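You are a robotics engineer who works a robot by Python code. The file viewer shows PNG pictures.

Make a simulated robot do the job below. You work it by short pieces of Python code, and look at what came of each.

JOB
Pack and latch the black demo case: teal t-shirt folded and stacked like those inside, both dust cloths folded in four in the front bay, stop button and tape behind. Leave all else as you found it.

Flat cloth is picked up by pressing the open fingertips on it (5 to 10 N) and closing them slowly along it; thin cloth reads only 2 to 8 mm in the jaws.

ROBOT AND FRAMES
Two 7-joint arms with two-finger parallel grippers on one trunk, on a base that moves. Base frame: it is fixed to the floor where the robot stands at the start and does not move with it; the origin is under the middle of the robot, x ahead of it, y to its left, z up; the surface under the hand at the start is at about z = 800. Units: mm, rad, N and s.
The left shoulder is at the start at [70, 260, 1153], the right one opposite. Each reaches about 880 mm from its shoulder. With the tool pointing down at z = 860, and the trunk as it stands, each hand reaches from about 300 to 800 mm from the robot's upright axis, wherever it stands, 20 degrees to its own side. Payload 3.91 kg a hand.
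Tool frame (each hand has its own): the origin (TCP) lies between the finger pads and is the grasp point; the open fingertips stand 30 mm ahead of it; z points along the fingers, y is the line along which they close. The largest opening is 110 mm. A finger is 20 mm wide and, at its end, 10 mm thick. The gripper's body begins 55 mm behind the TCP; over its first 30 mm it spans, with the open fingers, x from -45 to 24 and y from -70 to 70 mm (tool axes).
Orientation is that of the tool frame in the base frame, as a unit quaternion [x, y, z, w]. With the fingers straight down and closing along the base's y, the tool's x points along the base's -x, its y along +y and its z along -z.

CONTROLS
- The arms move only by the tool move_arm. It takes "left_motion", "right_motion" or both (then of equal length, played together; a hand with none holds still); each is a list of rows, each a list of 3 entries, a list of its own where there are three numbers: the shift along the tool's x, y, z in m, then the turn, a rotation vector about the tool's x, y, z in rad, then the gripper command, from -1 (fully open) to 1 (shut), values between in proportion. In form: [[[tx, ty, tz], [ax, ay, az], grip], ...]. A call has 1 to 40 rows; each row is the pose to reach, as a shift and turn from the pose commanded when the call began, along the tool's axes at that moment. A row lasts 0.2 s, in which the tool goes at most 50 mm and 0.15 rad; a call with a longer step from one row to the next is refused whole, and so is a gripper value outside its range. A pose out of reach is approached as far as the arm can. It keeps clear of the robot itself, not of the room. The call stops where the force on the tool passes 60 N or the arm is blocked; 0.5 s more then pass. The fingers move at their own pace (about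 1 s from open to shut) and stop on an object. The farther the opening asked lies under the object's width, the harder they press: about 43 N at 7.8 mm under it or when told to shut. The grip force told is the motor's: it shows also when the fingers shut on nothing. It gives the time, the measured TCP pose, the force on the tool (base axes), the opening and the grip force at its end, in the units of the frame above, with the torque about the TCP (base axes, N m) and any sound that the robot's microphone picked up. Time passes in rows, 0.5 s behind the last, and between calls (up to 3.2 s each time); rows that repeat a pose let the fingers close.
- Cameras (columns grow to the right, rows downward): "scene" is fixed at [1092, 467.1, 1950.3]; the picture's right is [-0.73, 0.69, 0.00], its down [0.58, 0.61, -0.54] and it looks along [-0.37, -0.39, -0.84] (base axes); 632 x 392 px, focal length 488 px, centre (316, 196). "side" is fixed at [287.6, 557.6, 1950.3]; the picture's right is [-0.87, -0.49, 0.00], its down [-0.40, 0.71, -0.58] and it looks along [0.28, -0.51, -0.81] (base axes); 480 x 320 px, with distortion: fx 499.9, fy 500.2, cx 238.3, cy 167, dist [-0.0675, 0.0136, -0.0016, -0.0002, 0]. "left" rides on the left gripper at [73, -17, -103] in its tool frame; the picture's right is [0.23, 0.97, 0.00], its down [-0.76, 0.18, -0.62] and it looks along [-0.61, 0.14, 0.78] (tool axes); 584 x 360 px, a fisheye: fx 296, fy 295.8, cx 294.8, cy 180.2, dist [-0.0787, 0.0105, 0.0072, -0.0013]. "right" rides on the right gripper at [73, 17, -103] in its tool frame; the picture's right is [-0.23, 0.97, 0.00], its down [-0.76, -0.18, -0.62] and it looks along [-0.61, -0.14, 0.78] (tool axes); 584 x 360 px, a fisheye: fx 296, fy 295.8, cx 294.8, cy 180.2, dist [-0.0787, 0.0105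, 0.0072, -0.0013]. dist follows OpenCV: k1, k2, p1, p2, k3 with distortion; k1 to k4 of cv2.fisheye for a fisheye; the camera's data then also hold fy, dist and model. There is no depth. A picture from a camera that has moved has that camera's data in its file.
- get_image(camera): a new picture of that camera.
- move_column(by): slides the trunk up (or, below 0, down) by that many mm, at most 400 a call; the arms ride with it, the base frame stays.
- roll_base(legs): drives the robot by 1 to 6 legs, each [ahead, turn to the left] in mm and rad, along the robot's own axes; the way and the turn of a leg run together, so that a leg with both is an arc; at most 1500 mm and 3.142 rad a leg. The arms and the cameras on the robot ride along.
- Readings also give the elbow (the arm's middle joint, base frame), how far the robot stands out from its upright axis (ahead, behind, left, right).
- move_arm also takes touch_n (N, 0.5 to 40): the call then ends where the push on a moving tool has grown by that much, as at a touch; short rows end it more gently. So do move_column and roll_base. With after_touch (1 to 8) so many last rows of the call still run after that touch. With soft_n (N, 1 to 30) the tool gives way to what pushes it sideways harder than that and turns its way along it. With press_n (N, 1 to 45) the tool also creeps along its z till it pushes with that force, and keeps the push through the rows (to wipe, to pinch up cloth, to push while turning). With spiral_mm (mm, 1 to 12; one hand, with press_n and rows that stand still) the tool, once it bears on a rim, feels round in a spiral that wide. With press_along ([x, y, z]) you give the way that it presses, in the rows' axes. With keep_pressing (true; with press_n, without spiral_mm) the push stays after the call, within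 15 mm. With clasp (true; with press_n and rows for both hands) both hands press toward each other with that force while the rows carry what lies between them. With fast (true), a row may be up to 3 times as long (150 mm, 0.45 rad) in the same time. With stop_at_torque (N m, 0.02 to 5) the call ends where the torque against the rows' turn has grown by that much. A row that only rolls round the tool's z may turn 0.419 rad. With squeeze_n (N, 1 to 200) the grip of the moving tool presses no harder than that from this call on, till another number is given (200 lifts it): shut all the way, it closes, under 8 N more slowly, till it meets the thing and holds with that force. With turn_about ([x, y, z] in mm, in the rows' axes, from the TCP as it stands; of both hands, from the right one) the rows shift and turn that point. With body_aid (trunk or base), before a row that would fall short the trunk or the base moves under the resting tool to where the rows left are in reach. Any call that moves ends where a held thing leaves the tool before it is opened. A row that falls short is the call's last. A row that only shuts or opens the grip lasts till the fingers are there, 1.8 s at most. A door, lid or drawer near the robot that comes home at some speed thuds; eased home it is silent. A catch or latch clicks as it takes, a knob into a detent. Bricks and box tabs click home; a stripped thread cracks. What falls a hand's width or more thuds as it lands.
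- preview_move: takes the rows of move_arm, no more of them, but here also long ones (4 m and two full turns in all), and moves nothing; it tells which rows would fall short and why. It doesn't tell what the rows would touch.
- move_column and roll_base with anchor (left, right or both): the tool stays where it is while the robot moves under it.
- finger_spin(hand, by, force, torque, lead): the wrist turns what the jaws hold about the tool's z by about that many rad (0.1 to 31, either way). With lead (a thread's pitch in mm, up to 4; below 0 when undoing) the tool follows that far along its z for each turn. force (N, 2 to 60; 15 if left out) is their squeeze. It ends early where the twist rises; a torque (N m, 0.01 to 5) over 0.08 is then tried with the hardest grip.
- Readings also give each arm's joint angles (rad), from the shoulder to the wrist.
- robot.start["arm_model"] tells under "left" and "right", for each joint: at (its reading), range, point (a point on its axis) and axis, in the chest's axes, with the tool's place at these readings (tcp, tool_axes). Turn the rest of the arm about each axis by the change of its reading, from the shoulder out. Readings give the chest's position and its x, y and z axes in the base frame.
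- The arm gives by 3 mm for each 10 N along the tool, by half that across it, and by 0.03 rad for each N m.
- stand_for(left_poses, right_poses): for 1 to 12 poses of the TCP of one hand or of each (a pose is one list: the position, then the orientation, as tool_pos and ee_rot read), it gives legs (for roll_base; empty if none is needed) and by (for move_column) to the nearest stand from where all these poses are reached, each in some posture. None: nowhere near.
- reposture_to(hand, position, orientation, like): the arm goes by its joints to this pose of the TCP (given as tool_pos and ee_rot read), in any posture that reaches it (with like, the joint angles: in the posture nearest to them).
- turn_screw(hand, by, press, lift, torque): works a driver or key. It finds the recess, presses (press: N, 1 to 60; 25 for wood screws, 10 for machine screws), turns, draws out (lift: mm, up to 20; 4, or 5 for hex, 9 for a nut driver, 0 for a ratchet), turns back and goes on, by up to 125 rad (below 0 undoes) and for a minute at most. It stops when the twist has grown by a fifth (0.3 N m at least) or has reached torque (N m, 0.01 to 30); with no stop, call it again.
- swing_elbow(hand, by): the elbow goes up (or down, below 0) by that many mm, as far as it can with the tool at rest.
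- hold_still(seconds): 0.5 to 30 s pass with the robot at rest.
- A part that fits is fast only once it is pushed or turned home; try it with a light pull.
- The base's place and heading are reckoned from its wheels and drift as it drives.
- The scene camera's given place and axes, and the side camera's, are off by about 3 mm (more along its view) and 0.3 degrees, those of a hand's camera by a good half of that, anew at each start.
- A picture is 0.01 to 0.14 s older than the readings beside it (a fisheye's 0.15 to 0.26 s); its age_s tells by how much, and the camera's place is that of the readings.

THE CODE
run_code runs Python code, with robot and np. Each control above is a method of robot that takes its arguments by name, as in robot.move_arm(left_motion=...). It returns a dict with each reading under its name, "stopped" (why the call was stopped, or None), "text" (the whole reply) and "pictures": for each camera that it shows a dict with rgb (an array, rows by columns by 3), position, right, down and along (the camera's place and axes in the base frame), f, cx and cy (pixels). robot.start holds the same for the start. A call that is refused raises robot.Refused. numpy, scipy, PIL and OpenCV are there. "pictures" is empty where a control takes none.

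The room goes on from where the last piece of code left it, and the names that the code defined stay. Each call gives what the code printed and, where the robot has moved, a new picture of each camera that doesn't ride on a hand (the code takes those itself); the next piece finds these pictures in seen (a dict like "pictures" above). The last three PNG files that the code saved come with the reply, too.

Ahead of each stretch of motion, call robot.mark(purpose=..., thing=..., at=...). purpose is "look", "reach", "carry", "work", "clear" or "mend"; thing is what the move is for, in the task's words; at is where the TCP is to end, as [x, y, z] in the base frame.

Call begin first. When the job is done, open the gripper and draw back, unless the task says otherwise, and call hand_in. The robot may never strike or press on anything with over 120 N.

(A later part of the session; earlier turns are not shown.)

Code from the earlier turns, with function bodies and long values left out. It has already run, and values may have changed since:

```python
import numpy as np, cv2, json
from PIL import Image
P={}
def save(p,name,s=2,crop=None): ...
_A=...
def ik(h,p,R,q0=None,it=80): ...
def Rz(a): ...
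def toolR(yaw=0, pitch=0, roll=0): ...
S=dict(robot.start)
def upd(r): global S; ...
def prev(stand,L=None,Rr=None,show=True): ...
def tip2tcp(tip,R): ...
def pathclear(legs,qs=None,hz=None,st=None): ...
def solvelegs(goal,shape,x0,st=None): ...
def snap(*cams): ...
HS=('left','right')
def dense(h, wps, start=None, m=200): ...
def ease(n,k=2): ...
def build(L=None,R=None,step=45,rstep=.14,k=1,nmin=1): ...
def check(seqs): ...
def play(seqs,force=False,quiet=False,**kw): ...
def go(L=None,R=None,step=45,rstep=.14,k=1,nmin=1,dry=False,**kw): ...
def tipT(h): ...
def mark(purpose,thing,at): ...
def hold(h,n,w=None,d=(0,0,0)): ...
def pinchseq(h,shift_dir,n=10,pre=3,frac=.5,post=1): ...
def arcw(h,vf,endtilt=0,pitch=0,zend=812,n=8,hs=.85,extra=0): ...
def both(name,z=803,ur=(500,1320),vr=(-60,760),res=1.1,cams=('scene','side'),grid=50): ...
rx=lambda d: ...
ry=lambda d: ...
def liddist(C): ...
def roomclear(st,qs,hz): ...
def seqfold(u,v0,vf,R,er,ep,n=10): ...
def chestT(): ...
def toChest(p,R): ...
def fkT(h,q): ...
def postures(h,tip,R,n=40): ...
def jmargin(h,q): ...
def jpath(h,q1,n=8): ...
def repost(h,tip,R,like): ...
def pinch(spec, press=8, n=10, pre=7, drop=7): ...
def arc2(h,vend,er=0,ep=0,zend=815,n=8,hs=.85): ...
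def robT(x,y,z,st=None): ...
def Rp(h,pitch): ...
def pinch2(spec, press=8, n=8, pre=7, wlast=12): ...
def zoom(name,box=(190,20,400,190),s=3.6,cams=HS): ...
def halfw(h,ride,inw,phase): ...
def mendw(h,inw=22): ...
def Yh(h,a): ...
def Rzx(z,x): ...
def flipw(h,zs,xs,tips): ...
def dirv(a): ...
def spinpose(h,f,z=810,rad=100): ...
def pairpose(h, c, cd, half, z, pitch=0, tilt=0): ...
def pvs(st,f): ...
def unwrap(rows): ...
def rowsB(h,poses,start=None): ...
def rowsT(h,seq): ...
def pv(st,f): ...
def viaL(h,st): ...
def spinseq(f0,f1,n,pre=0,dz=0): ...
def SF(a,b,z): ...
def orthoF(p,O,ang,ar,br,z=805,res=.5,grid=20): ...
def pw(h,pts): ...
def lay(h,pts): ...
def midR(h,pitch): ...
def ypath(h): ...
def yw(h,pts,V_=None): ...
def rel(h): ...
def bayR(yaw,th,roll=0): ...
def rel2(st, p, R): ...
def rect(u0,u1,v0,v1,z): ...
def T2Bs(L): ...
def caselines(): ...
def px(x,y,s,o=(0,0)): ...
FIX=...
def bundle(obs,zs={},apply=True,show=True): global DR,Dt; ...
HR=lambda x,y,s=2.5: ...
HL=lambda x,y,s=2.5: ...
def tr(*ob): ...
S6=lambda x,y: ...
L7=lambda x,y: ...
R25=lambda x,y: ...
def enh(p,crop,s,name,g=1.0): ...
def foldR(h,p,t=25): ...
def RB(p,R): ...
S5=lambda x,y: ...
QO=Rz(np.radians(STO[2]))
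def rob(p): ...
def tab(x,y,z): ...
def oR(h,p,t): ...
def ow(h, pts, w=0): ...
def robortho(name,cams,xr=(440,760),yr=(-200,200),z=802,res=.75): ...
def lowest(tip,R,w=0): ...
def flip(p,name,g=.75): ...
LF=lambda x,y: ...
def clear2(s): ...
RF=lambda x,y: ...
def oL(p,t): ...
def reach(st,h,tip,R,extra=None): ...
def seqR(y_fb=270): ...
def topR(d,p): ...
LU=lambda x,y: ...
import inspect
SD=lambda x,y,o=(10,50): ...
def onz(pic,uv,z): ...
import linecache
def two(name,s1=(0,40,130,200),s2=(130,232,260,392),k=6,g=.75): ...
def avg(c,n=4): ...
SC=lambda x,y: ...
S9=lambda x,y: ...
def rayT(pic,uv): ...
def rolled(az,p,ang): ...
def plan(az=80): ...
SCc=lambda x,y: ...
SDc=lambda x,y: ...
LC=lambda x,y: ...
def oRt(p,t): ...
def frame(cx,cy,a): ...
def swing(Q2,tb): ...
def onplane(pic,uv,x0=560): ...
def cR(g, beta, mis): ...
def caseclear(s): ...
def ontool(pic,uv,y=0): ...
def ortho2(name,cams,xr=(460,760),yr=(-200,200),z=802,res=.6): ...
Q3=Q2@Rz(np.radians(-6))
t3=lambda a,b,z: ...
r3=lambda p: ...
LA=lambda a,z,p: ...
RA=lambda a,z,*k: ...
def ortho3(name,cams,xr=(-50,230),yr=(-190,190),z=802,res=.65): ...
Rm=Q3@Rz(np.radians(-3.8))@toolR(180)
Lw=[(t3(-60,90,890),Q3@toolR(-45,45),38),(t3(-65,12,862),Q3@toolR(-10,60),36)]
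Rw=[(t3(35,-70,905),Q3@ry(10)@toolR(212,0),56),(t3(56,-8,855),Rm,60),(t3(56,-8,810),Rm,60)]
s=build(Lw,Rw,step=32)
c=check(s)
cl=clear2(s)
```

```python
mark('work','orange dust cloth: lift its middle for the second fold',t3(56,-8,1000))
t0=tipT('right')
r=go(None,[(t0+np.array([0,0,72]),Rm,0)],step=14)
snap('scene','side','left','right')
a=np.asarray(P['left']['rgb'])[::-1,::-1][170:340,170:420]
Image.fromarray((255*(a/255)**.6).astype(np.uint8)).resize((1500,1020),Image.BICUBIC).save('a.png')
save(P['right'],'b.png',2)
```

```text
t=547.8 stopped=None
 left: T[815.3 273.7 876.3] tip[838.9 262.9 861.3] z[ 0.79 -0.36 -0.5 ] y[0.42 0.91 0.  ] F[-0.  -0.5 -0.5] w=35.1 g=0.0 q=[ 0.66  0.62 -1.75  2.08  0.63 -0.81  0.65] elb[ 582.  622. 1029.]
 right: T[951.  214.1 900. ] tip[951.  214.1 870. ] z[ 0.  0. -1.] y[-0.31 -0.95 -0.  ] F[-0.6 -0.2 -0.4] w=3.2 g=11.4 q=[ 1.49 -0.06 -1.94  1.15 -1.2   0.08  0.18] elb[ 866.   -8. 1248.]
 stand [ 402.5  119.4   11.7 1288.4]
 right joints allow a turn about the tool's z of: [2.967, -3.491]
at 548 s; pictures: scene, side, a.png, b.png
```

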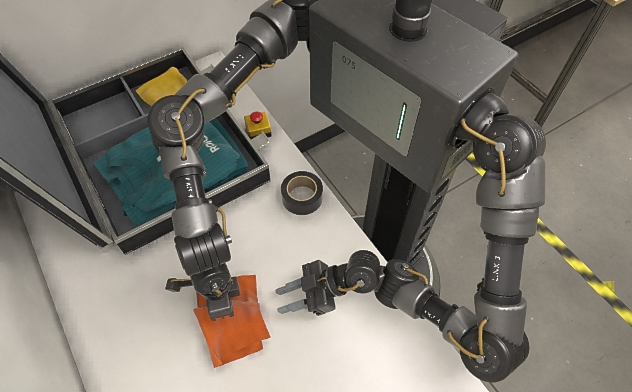

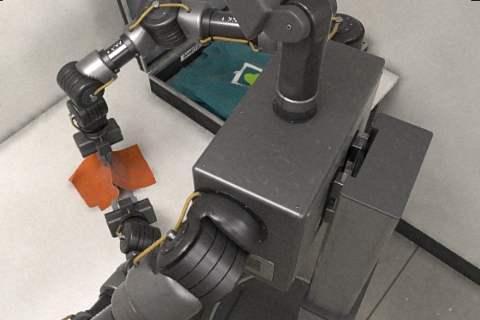

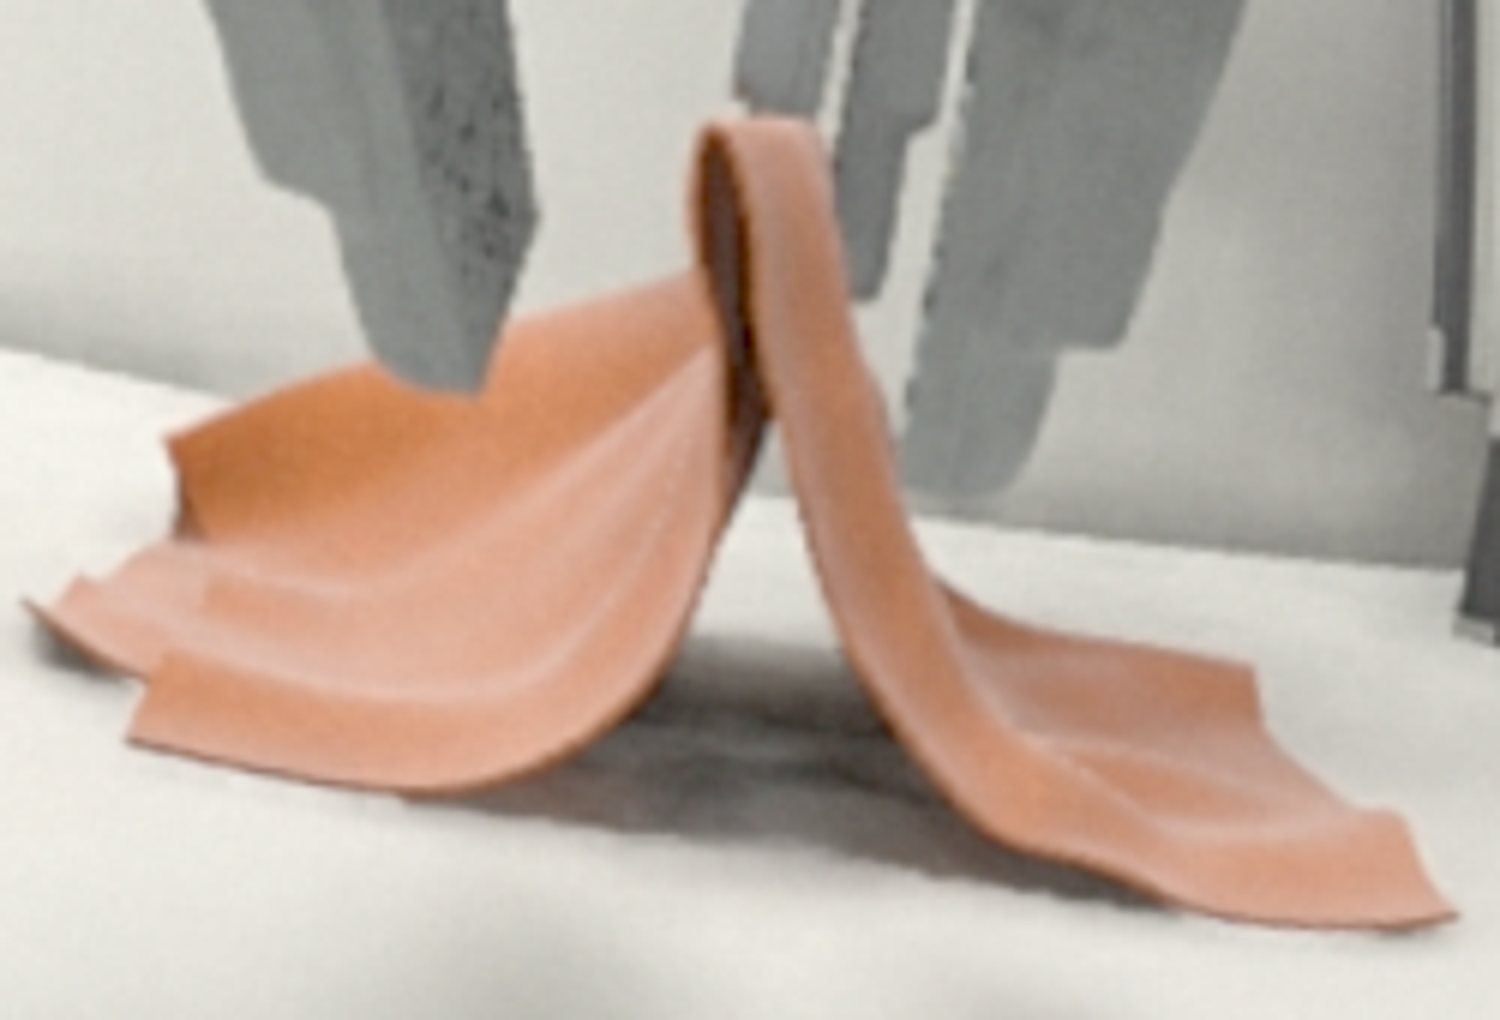

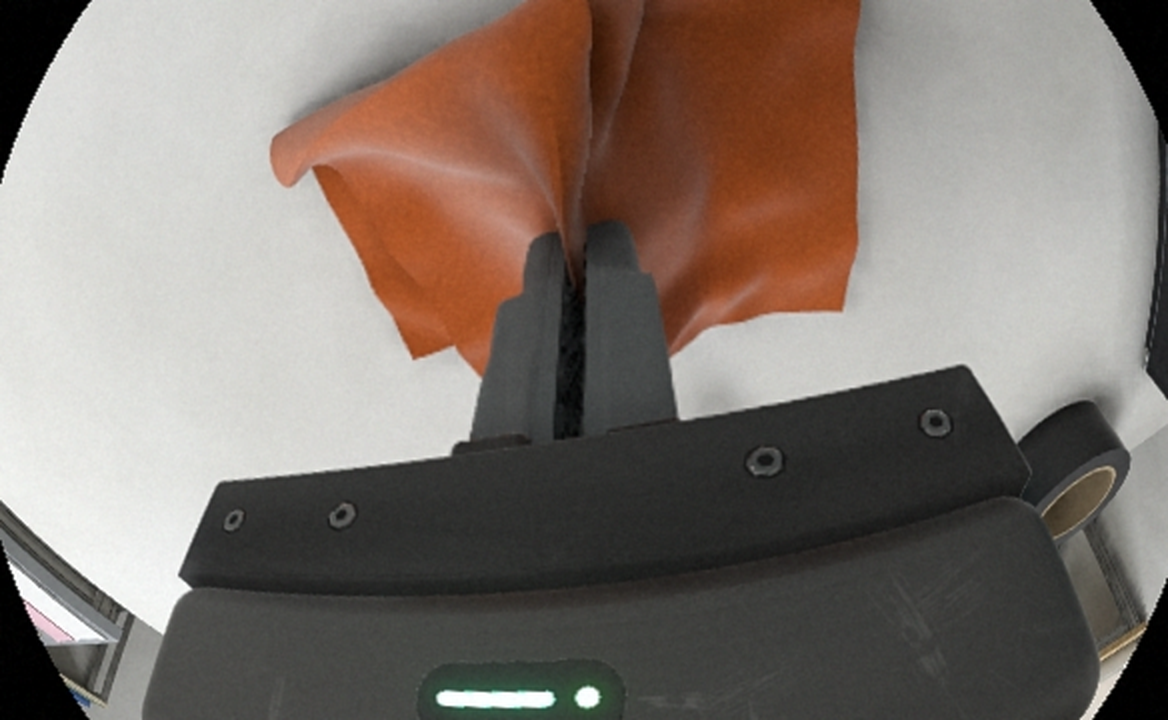

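```python
avg('left',8)
a=P['left']['rgb'][::-1,::-1][182:290,262:330]
b=np.clip(a/110,0,1)**.7*255
Image.fromarray(np.hstack([cv2.resize(x.astype(np.uint8),(680,1080),interpolation=cv2.INTER_CUBIC) for x in (255*(a/255)**.8,b)])).save('a.png')
avg('side',4);enh(P['side'],(60,135,165,220),10,'b.png',.8)
avg('scene',4);enh(P['scene'],(180,265,285,375),9,'c.png',.9)
```

```text
at 548 s; pictures: a.png, b.png, c.png
```

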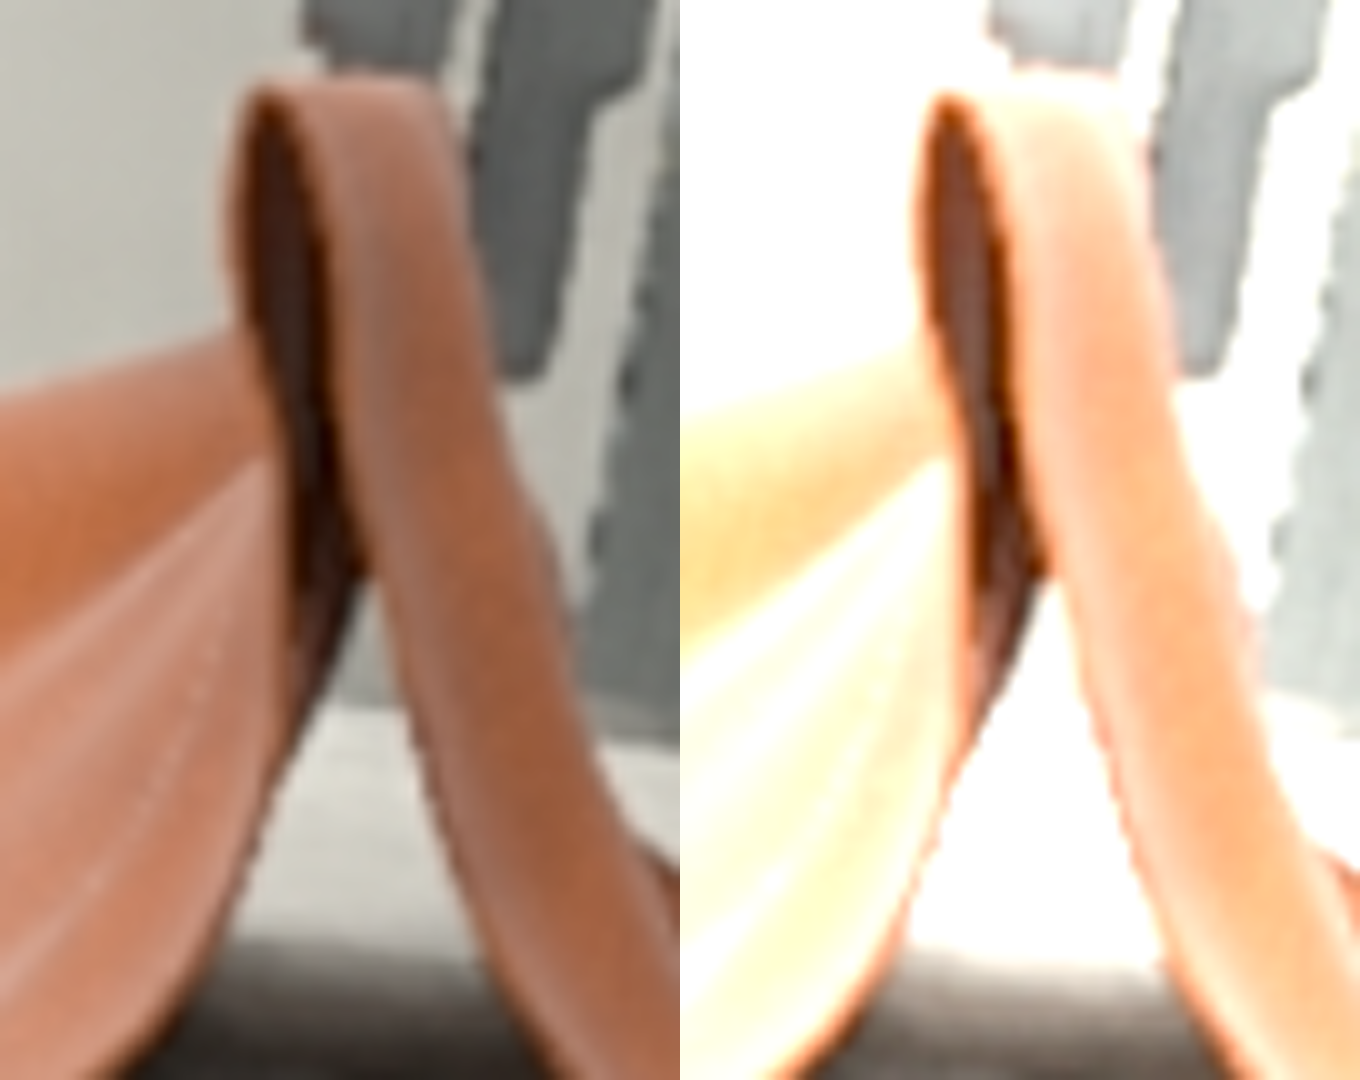

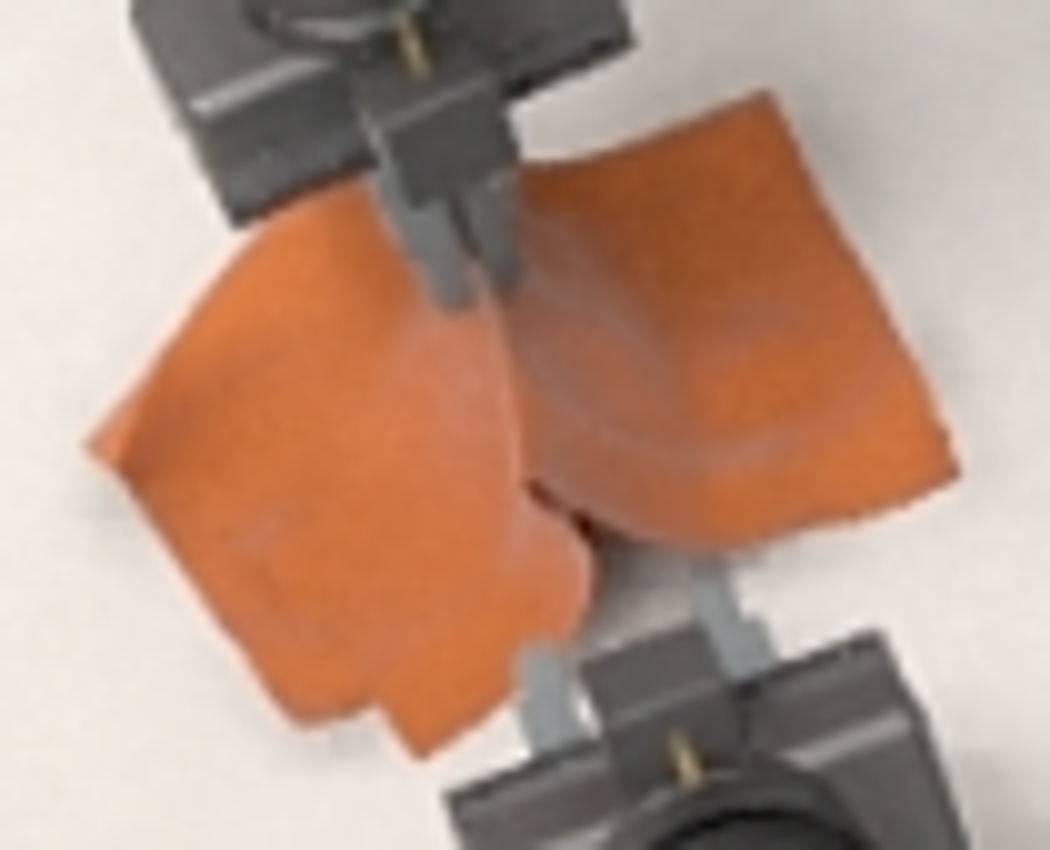

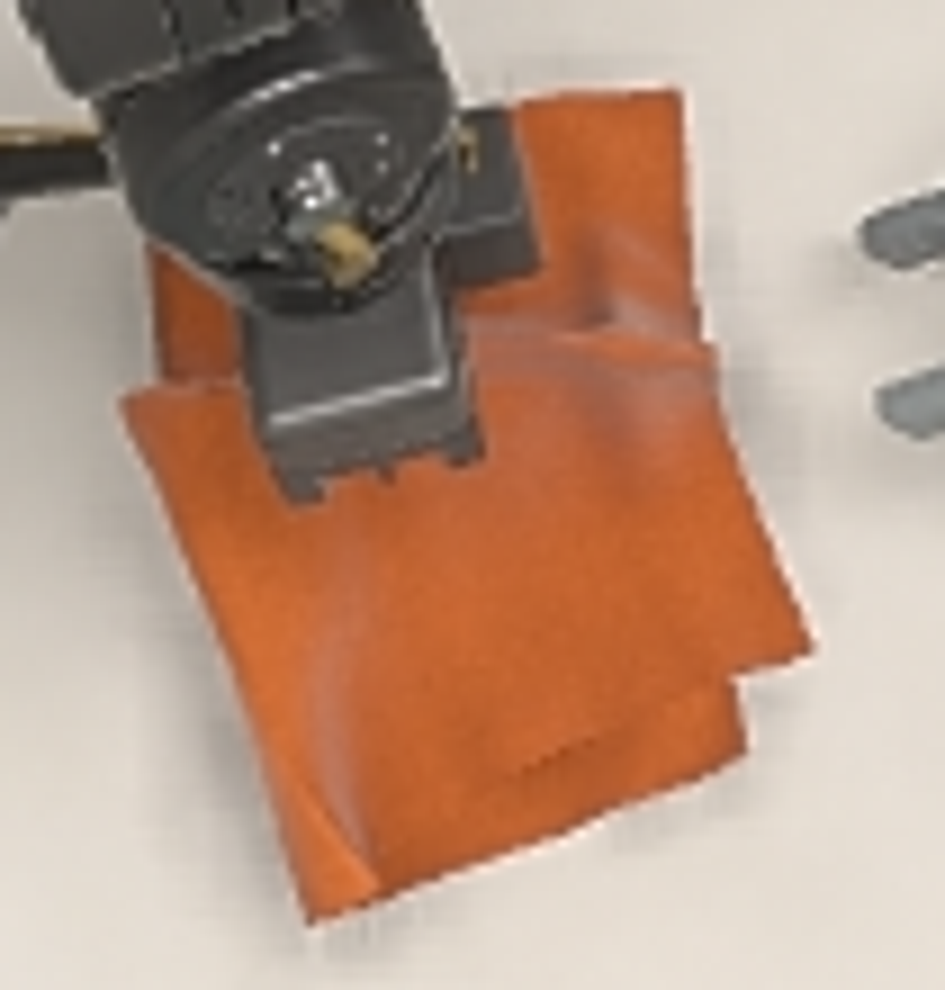

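```python
t0=tipT('right')
r=go(None,[(np.array([t0[0],t0[1],946]),Rm,0)],step=14)
def lc():
    snap('left');a=np.asarray(P['left']['rgb'])[::-1,::-1][130:340,210:390]
    return cv2.resize((255*(a/255)**.6).astype(np.uint8),(810,945),interpolation=cv2.INTER_CUBIC)
I1=lc()
snap('scene','side','right')
Image.fromarray(I1).save('a.png')
enh(P['side'],(60,120,165,220),9,'b.png',.8)
save(P['right'],'c.png',2)
```

```text
t=550.0 stopped=None
 left: T[815.6 273.8 876.1] tip[839.3 263.  861.1] z[ 0.79 -0.36 -0.5 ] y[0.42 0.91 0.  ] F[-0.1 -0.5 -0.5] w=35.1 g=0.1 q=[ 0.66  0.62 -1.75  2.07  0.63 -0.81  0.66] elb[ 582.  622. 1029.]
 right: T[951.9 214.1 976. ] tip[951.9 214.2 946. ] z[ 0.  0. -1.] y[-0.31 -0.95 -0.  ] F[-0.5 -0.1 -0.4] w=3.2 g=11.2 q=[ 1.65 -0.03 -1.93  1.28 -1.25  0.18  0.27] elb[ 870.  -16. 1309.]
 stand [ 402.7  119.3   11.7 1289. ]
 right joints allow a turn about the tool's z of: [2.793, -3.665]
at 552 s; pictures: scene, side, a.png, b.png, c.png
```

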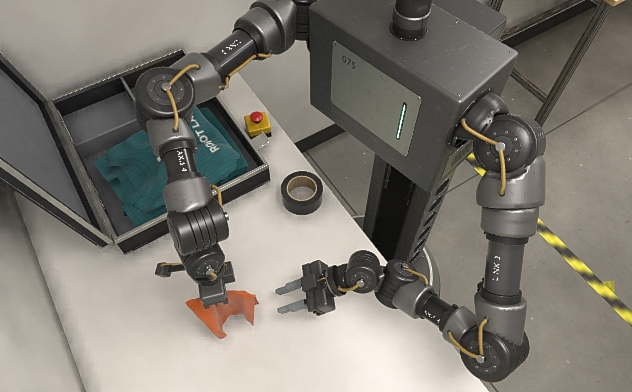

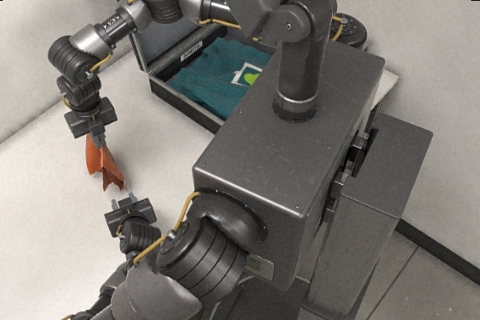

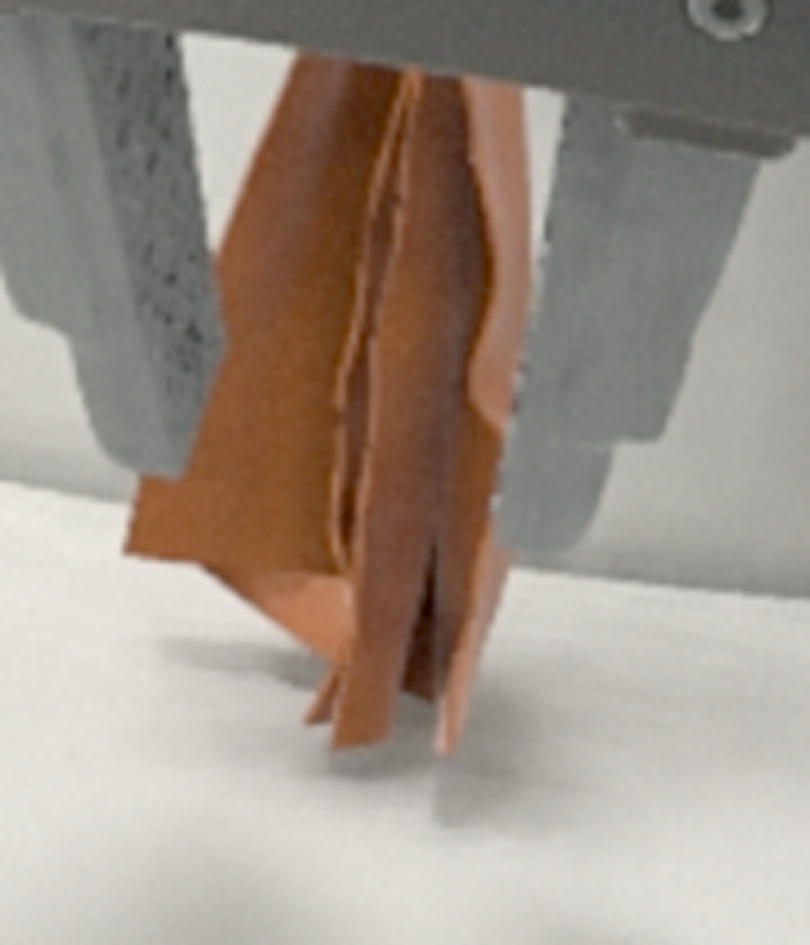

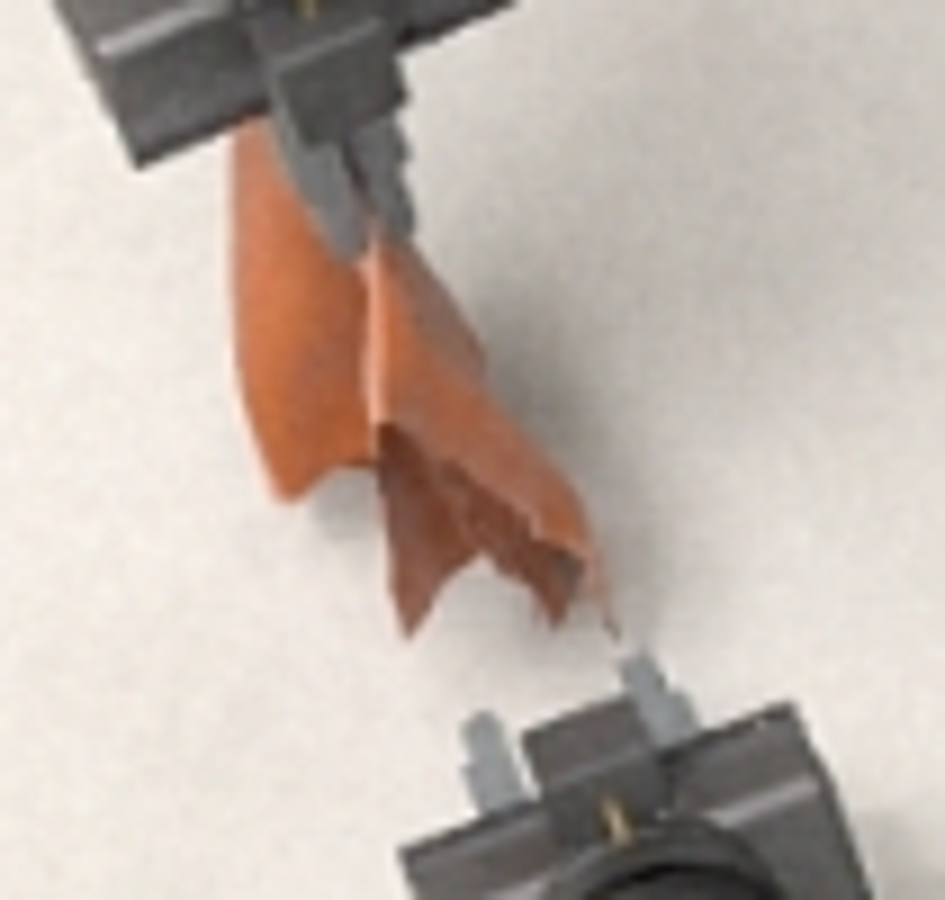

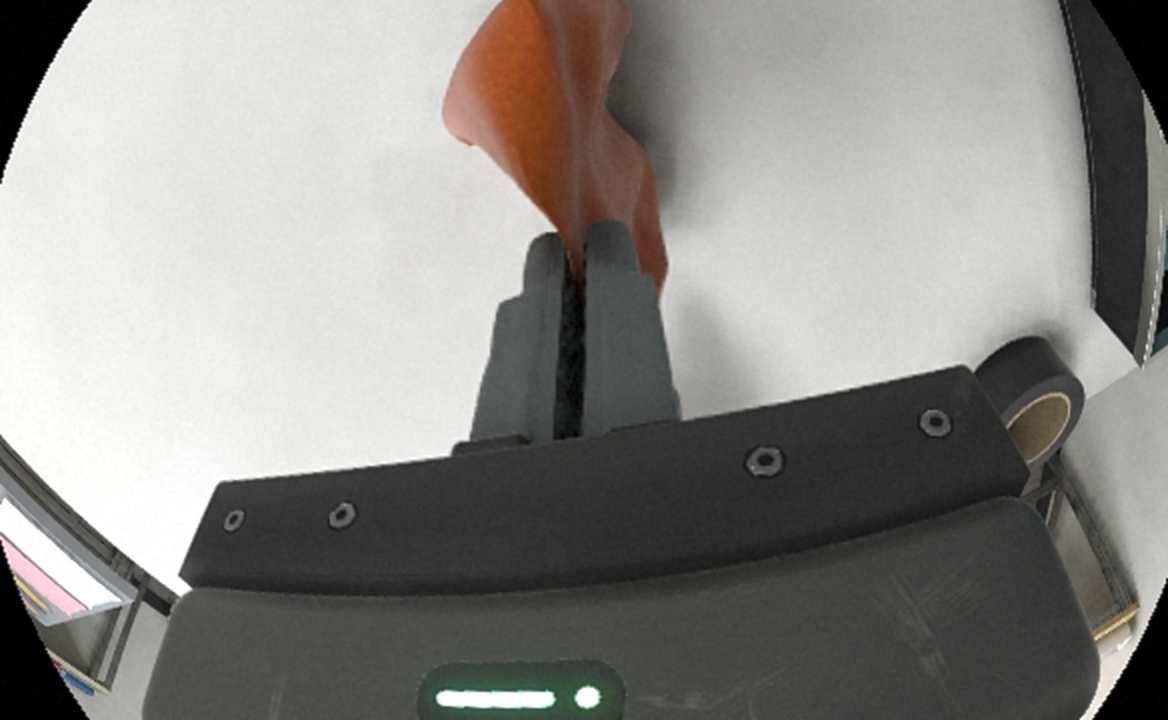

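```python
I2=lc();Image.fromarray(np.hstack([I1,I2])).save('a.png')
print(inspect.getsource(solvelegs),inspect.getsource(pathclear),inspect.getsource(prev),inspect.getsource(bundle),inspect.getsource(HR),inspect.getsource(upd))
print(FIX.keys())
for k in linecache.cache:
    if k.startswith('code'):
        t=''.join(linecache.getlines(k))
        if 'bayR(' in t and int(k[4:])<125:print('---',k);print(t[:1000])
```

```text
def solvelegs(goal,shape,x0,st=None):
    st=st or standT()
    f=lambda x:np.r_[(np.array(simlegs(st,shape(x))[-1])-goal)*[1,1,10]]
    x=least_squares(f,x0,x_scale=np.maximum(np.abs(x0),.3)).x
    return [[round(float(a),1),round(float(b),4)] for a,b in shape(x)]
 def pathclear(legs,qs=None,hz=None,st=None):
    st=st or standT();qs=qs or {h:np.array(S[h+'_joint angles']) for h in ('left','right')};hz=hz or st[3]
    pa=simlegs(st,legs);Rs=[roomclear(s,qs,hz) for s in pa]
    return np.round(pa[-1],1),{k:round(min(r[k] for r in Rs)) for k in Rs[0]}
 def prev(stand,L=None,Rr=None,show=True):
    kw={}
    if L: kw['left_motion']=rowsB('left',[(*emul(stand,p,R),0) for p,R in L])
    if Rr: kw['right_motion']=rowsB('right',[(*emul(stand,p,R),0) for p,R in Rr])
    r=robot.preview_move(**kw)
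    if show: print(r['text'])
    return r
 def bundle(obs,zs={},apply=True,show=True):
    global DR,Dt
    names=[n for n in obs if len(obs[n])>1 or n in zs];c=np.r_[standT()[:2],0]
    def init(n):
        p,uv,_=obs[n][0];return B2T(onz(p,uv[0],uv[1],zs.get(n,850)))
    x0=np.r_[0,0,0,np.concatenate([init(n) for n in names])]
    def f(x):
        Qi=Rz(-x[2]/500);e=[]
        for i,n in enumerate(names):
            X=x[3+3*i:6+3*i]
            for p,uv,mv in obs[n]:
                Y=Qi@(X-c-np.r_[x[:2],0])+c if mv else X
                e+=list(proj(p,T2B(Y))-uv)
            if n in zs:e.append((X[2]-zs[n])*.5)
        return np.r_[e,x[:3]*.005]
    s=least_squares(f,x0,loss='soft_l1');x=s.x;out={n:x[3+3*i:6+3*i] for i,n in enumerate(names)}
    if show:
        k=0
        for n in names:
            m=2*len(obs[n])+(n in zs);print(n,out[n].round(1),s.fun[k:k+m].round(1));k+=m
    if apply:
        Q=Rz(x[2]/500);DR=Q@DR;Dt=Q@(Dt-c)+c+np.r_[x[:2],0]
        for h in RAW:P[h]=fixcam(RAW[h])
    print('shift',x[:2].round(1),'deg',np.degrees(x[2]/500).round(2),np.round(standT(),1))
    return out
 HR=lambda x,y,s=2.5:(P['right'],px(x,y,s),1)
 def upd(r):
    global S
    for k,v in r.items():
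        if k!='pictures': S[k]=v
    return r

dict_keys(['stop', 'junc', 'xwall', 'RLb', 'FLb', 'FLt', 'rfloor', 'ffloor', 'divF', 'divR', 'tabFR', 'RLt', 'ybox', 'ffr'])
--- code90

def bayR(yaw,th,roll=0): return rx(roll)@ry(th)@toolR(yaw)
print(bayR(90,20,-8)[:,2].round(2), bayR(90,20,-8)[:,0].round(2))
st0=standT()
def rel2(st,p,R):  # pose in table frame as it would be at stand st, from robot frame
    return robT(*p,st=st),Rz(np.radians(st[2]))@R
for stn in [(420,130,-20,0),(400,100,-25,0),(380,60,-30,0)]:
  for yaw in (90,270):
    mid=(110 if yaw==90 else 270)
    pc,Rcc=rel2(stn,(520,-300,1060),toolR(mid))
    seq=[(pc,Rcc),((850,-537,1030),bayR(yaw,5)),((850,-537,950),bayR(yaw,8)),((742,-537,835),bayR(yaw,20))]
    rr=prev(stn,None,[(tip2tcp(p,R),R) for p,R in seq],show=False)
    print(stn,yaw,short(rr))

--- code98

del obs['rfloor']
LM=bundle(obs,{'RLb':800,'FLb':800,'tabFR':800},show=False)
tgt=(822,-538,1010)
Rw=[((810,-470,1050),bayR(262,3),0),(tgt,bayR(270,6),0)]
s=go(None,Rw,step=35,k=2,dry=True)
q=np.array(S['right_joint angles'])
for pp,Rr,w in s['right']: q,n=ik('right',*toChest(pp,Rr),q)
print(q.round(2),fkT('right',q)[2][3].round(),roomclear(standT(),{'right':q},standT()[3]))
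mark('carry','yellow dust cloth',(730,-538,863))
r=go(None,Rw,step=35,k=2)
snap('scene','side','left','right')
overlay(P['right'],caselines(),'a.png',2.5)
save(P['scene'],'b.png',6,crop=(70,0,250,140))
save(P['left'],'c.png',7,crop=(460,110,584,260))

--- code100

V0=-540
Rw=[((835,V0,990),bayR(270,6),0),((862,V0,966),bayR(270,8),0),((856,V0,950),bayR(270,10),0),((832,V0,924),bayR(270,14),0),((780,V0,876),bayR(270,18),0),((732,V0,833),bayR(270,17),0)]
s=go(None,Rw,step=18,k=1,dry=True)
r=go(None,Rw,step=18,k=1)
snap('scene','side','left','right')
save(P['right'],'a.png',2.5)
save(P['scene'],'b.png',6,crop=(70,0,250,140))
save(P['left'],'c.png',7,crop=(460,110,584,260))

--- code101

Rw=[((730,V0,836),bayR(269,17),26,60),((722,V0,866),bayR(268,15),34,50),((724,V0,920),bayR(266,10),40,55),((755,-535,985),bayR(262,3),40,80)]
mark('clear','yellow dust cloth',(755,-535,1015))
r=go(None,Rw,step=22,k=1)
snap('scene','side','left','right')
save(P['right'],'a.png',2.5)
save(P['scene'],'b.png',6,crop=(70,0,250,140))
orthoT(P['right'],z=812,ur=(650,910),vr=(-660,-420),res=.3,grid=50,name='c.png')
at 553 s; pictures: a.png
```

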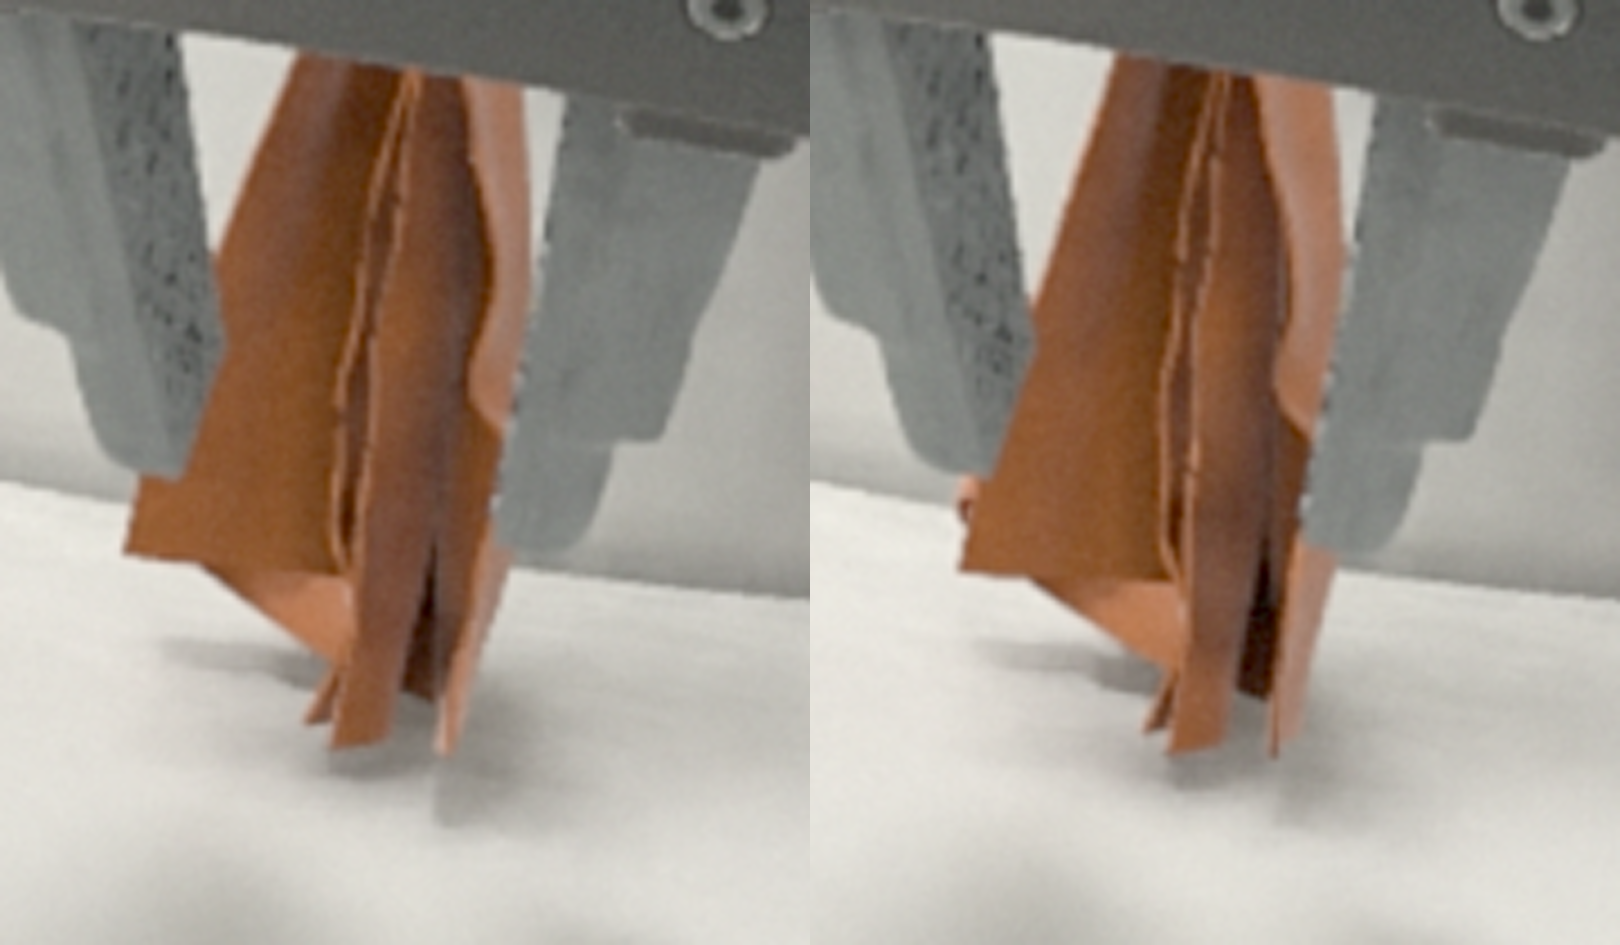

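```python
t0=rob(tipT('right'));print(t0)
Rw=[(tab(t0[0]-8,t0[1]-25,1020),QO@toolR(168),0,110),(tab(545,-140,1062),QO@toolR(215),0,200),(tab(525,-270,1065),QO@toolR(262),0,230)]
Lw=[(t3(-85,45,900),Q3@toolR(-14,57),36,110),(tab(440,130,1010),QO@toolR(-52,44),36,200),(tab(460,175,1070),QO@toolR(-62,36),36,230)]
s=build(Lw,Rw,step=30,rstep=.11,k=2);print(len(s['left']),check(s),clear2(s),caseclear(s))
qs={h:np.array(S[h+'_joint angles']) for h in HS}
for i in range(len(s['left'])):
    for h in HS:qs[h],e=ik(h,*toChest(s[h][i][0],s[h][i][1]),qs[h])
print({h:q.round(2) for h,q in qs.items()})
legs=[[0,np.radians(-23-11.7)]];print(pathclear(legs,qs))
stB=(402.6,119.3,-23,0)
seq=[(robT(525,-270,1065,st=stB[:3]),Rz(np.radians(-23))@toolR(262)),((860,-470,1050),bayR(260,6)),((905,-538,1000),bayR(270,10)),((900,-538,950),bayR(270,12)),((860,-538,935),bayR(270,14)),((800,-538,900),bayR(270,18)),((737,-538,848),bayR(270,17))]
rr=prev(stB,None,[(tip2tcp(p,R),R) for p,R in seq])
```

```text
[557.08832317 -18.74492429 946.00006005]
23 every row is in reach {'arms': 134, 'lid': 100, 'wallR': 339, 'wallB': 230, 'ik': 0} (185, 42)
{'left': array([ 1.89,  0.94, -1.93,  2.34, -0.77, -0.12,  1.85]), 'right': array([ 2.09,  0.55, -2.19,  1.83, -1.14,  0.34, -1.79])}
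(array([402.7, 119.3, -23. ]), {'wallR': 144, 'wallB': 243, 'lid': 100, 'col': 160, 'legs': 434})
every row is in reach
at 553 s; pictures: scene, side
```

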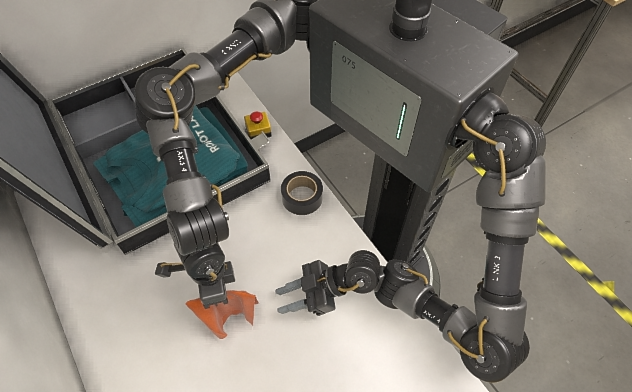

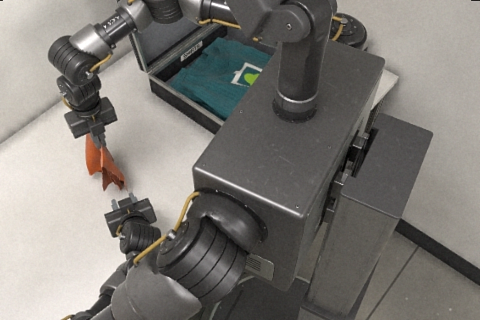

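```python
mark('carry','orange dust cloth',(737,-538,878))
r=play(s)
snap('scene','side','right')
two('a.png',(60,40,200,180),(110,140,250,280),k=6)
```

```text
t=557.9 stopped=None
 left: T[ 806.   396.8 1095. ] tip[ 817.3  383.2 1070.8] z[ 0.38 -0.45 -0.81] y[ 0.77  0.64 -0.  ] F[-0.1 -0.7 -0.4] w=35.1 g=0.0 q=[ 1.9   0.93 -1.94  2.34 -0.76 -0.12  1.85] elb[ 611.  718. 1358.]
 right: T[ 972.5  -37.6 1095.6] tip[ 972.4  -37.7 1065.6] z[-0.   -0.01 -1.  ] y[ 1.    0.07 -0.  ] F[-0.5  0.2 -0.9] w=3.2 g=11.8 q=[ 2.09  0.55 -2.2   1.83 -1.14  0.34 -1.79] elb[ 829. -241. 1440.]
 stand [ 402.4  119.4   11.7 1288.1]
 left joints allow a turn about the tool's z of: [4.712, -1.047]
 right joints allow a turn about the tool's z of: [4.887, -1.222]
at 560 s; pictures: scene, side, a.png
```

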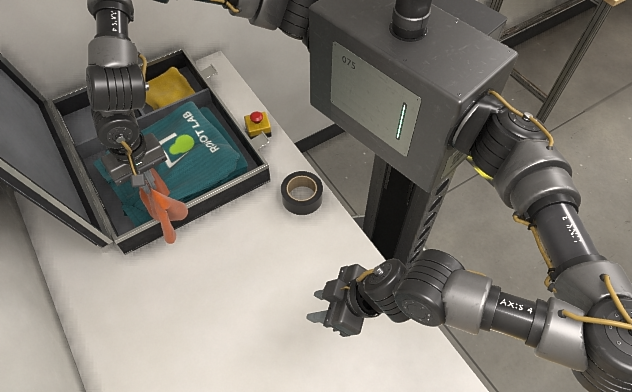

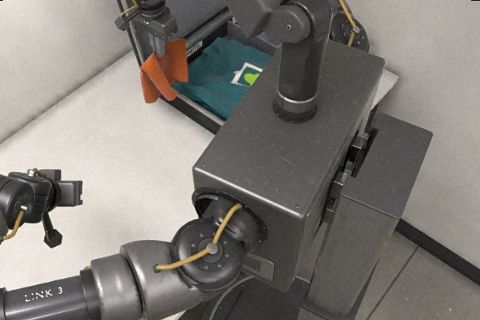

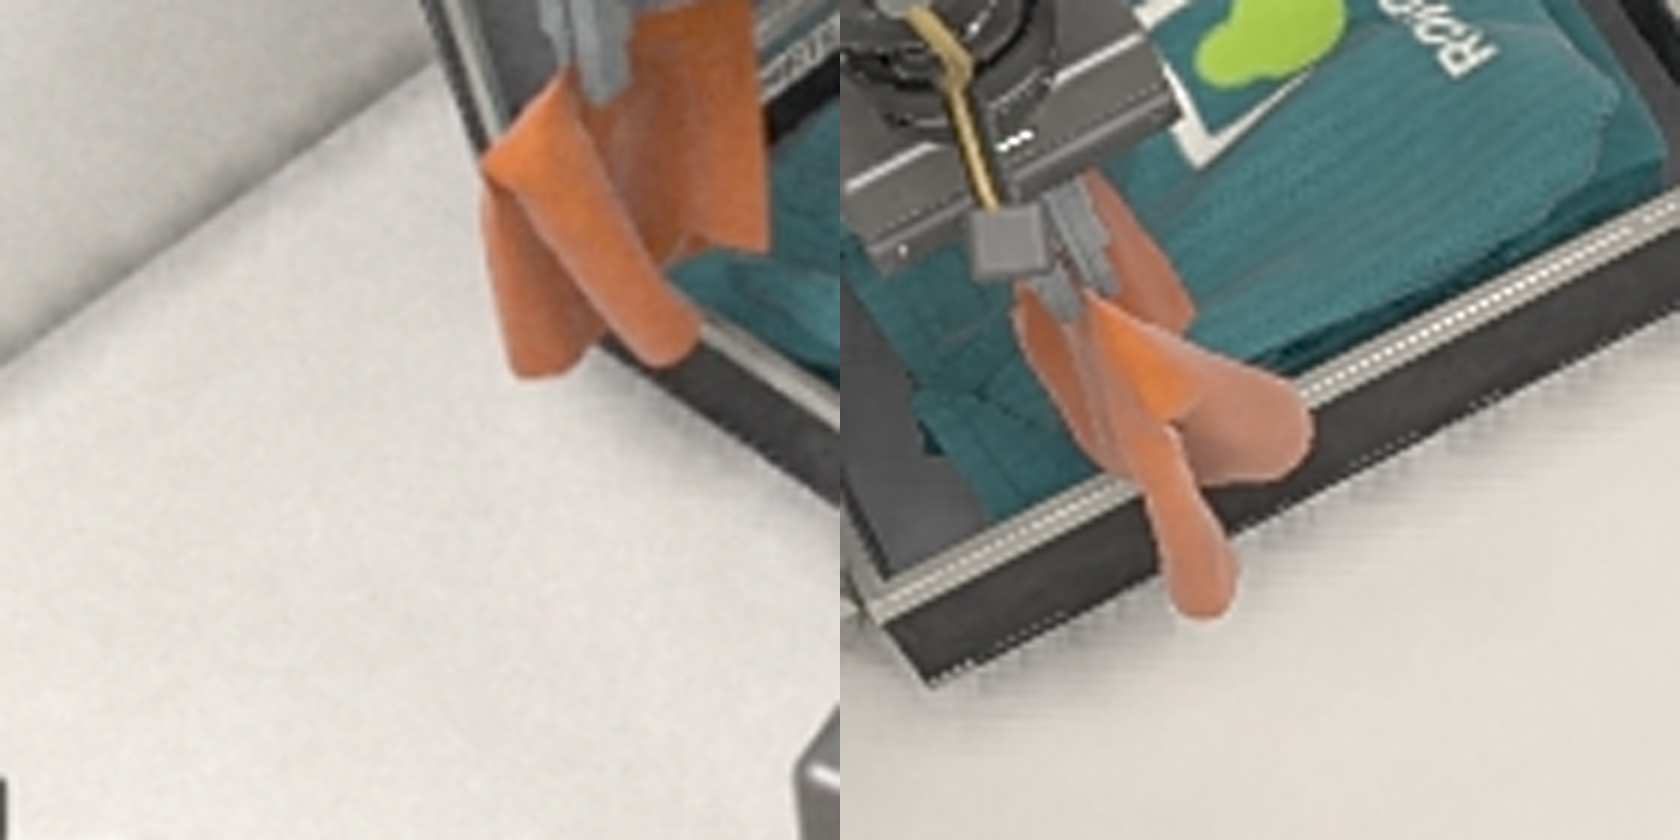

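```python
snap('scene','side','right','left')
two('a.png',(110,20,210,120),(115,150,215,250),k=9,g=.9)
save(P['right'],'b.png',2.5)
flip(P['left'],'c.png')
```

```text
at 560 s; pictures: a.png, b.png, c.png
```

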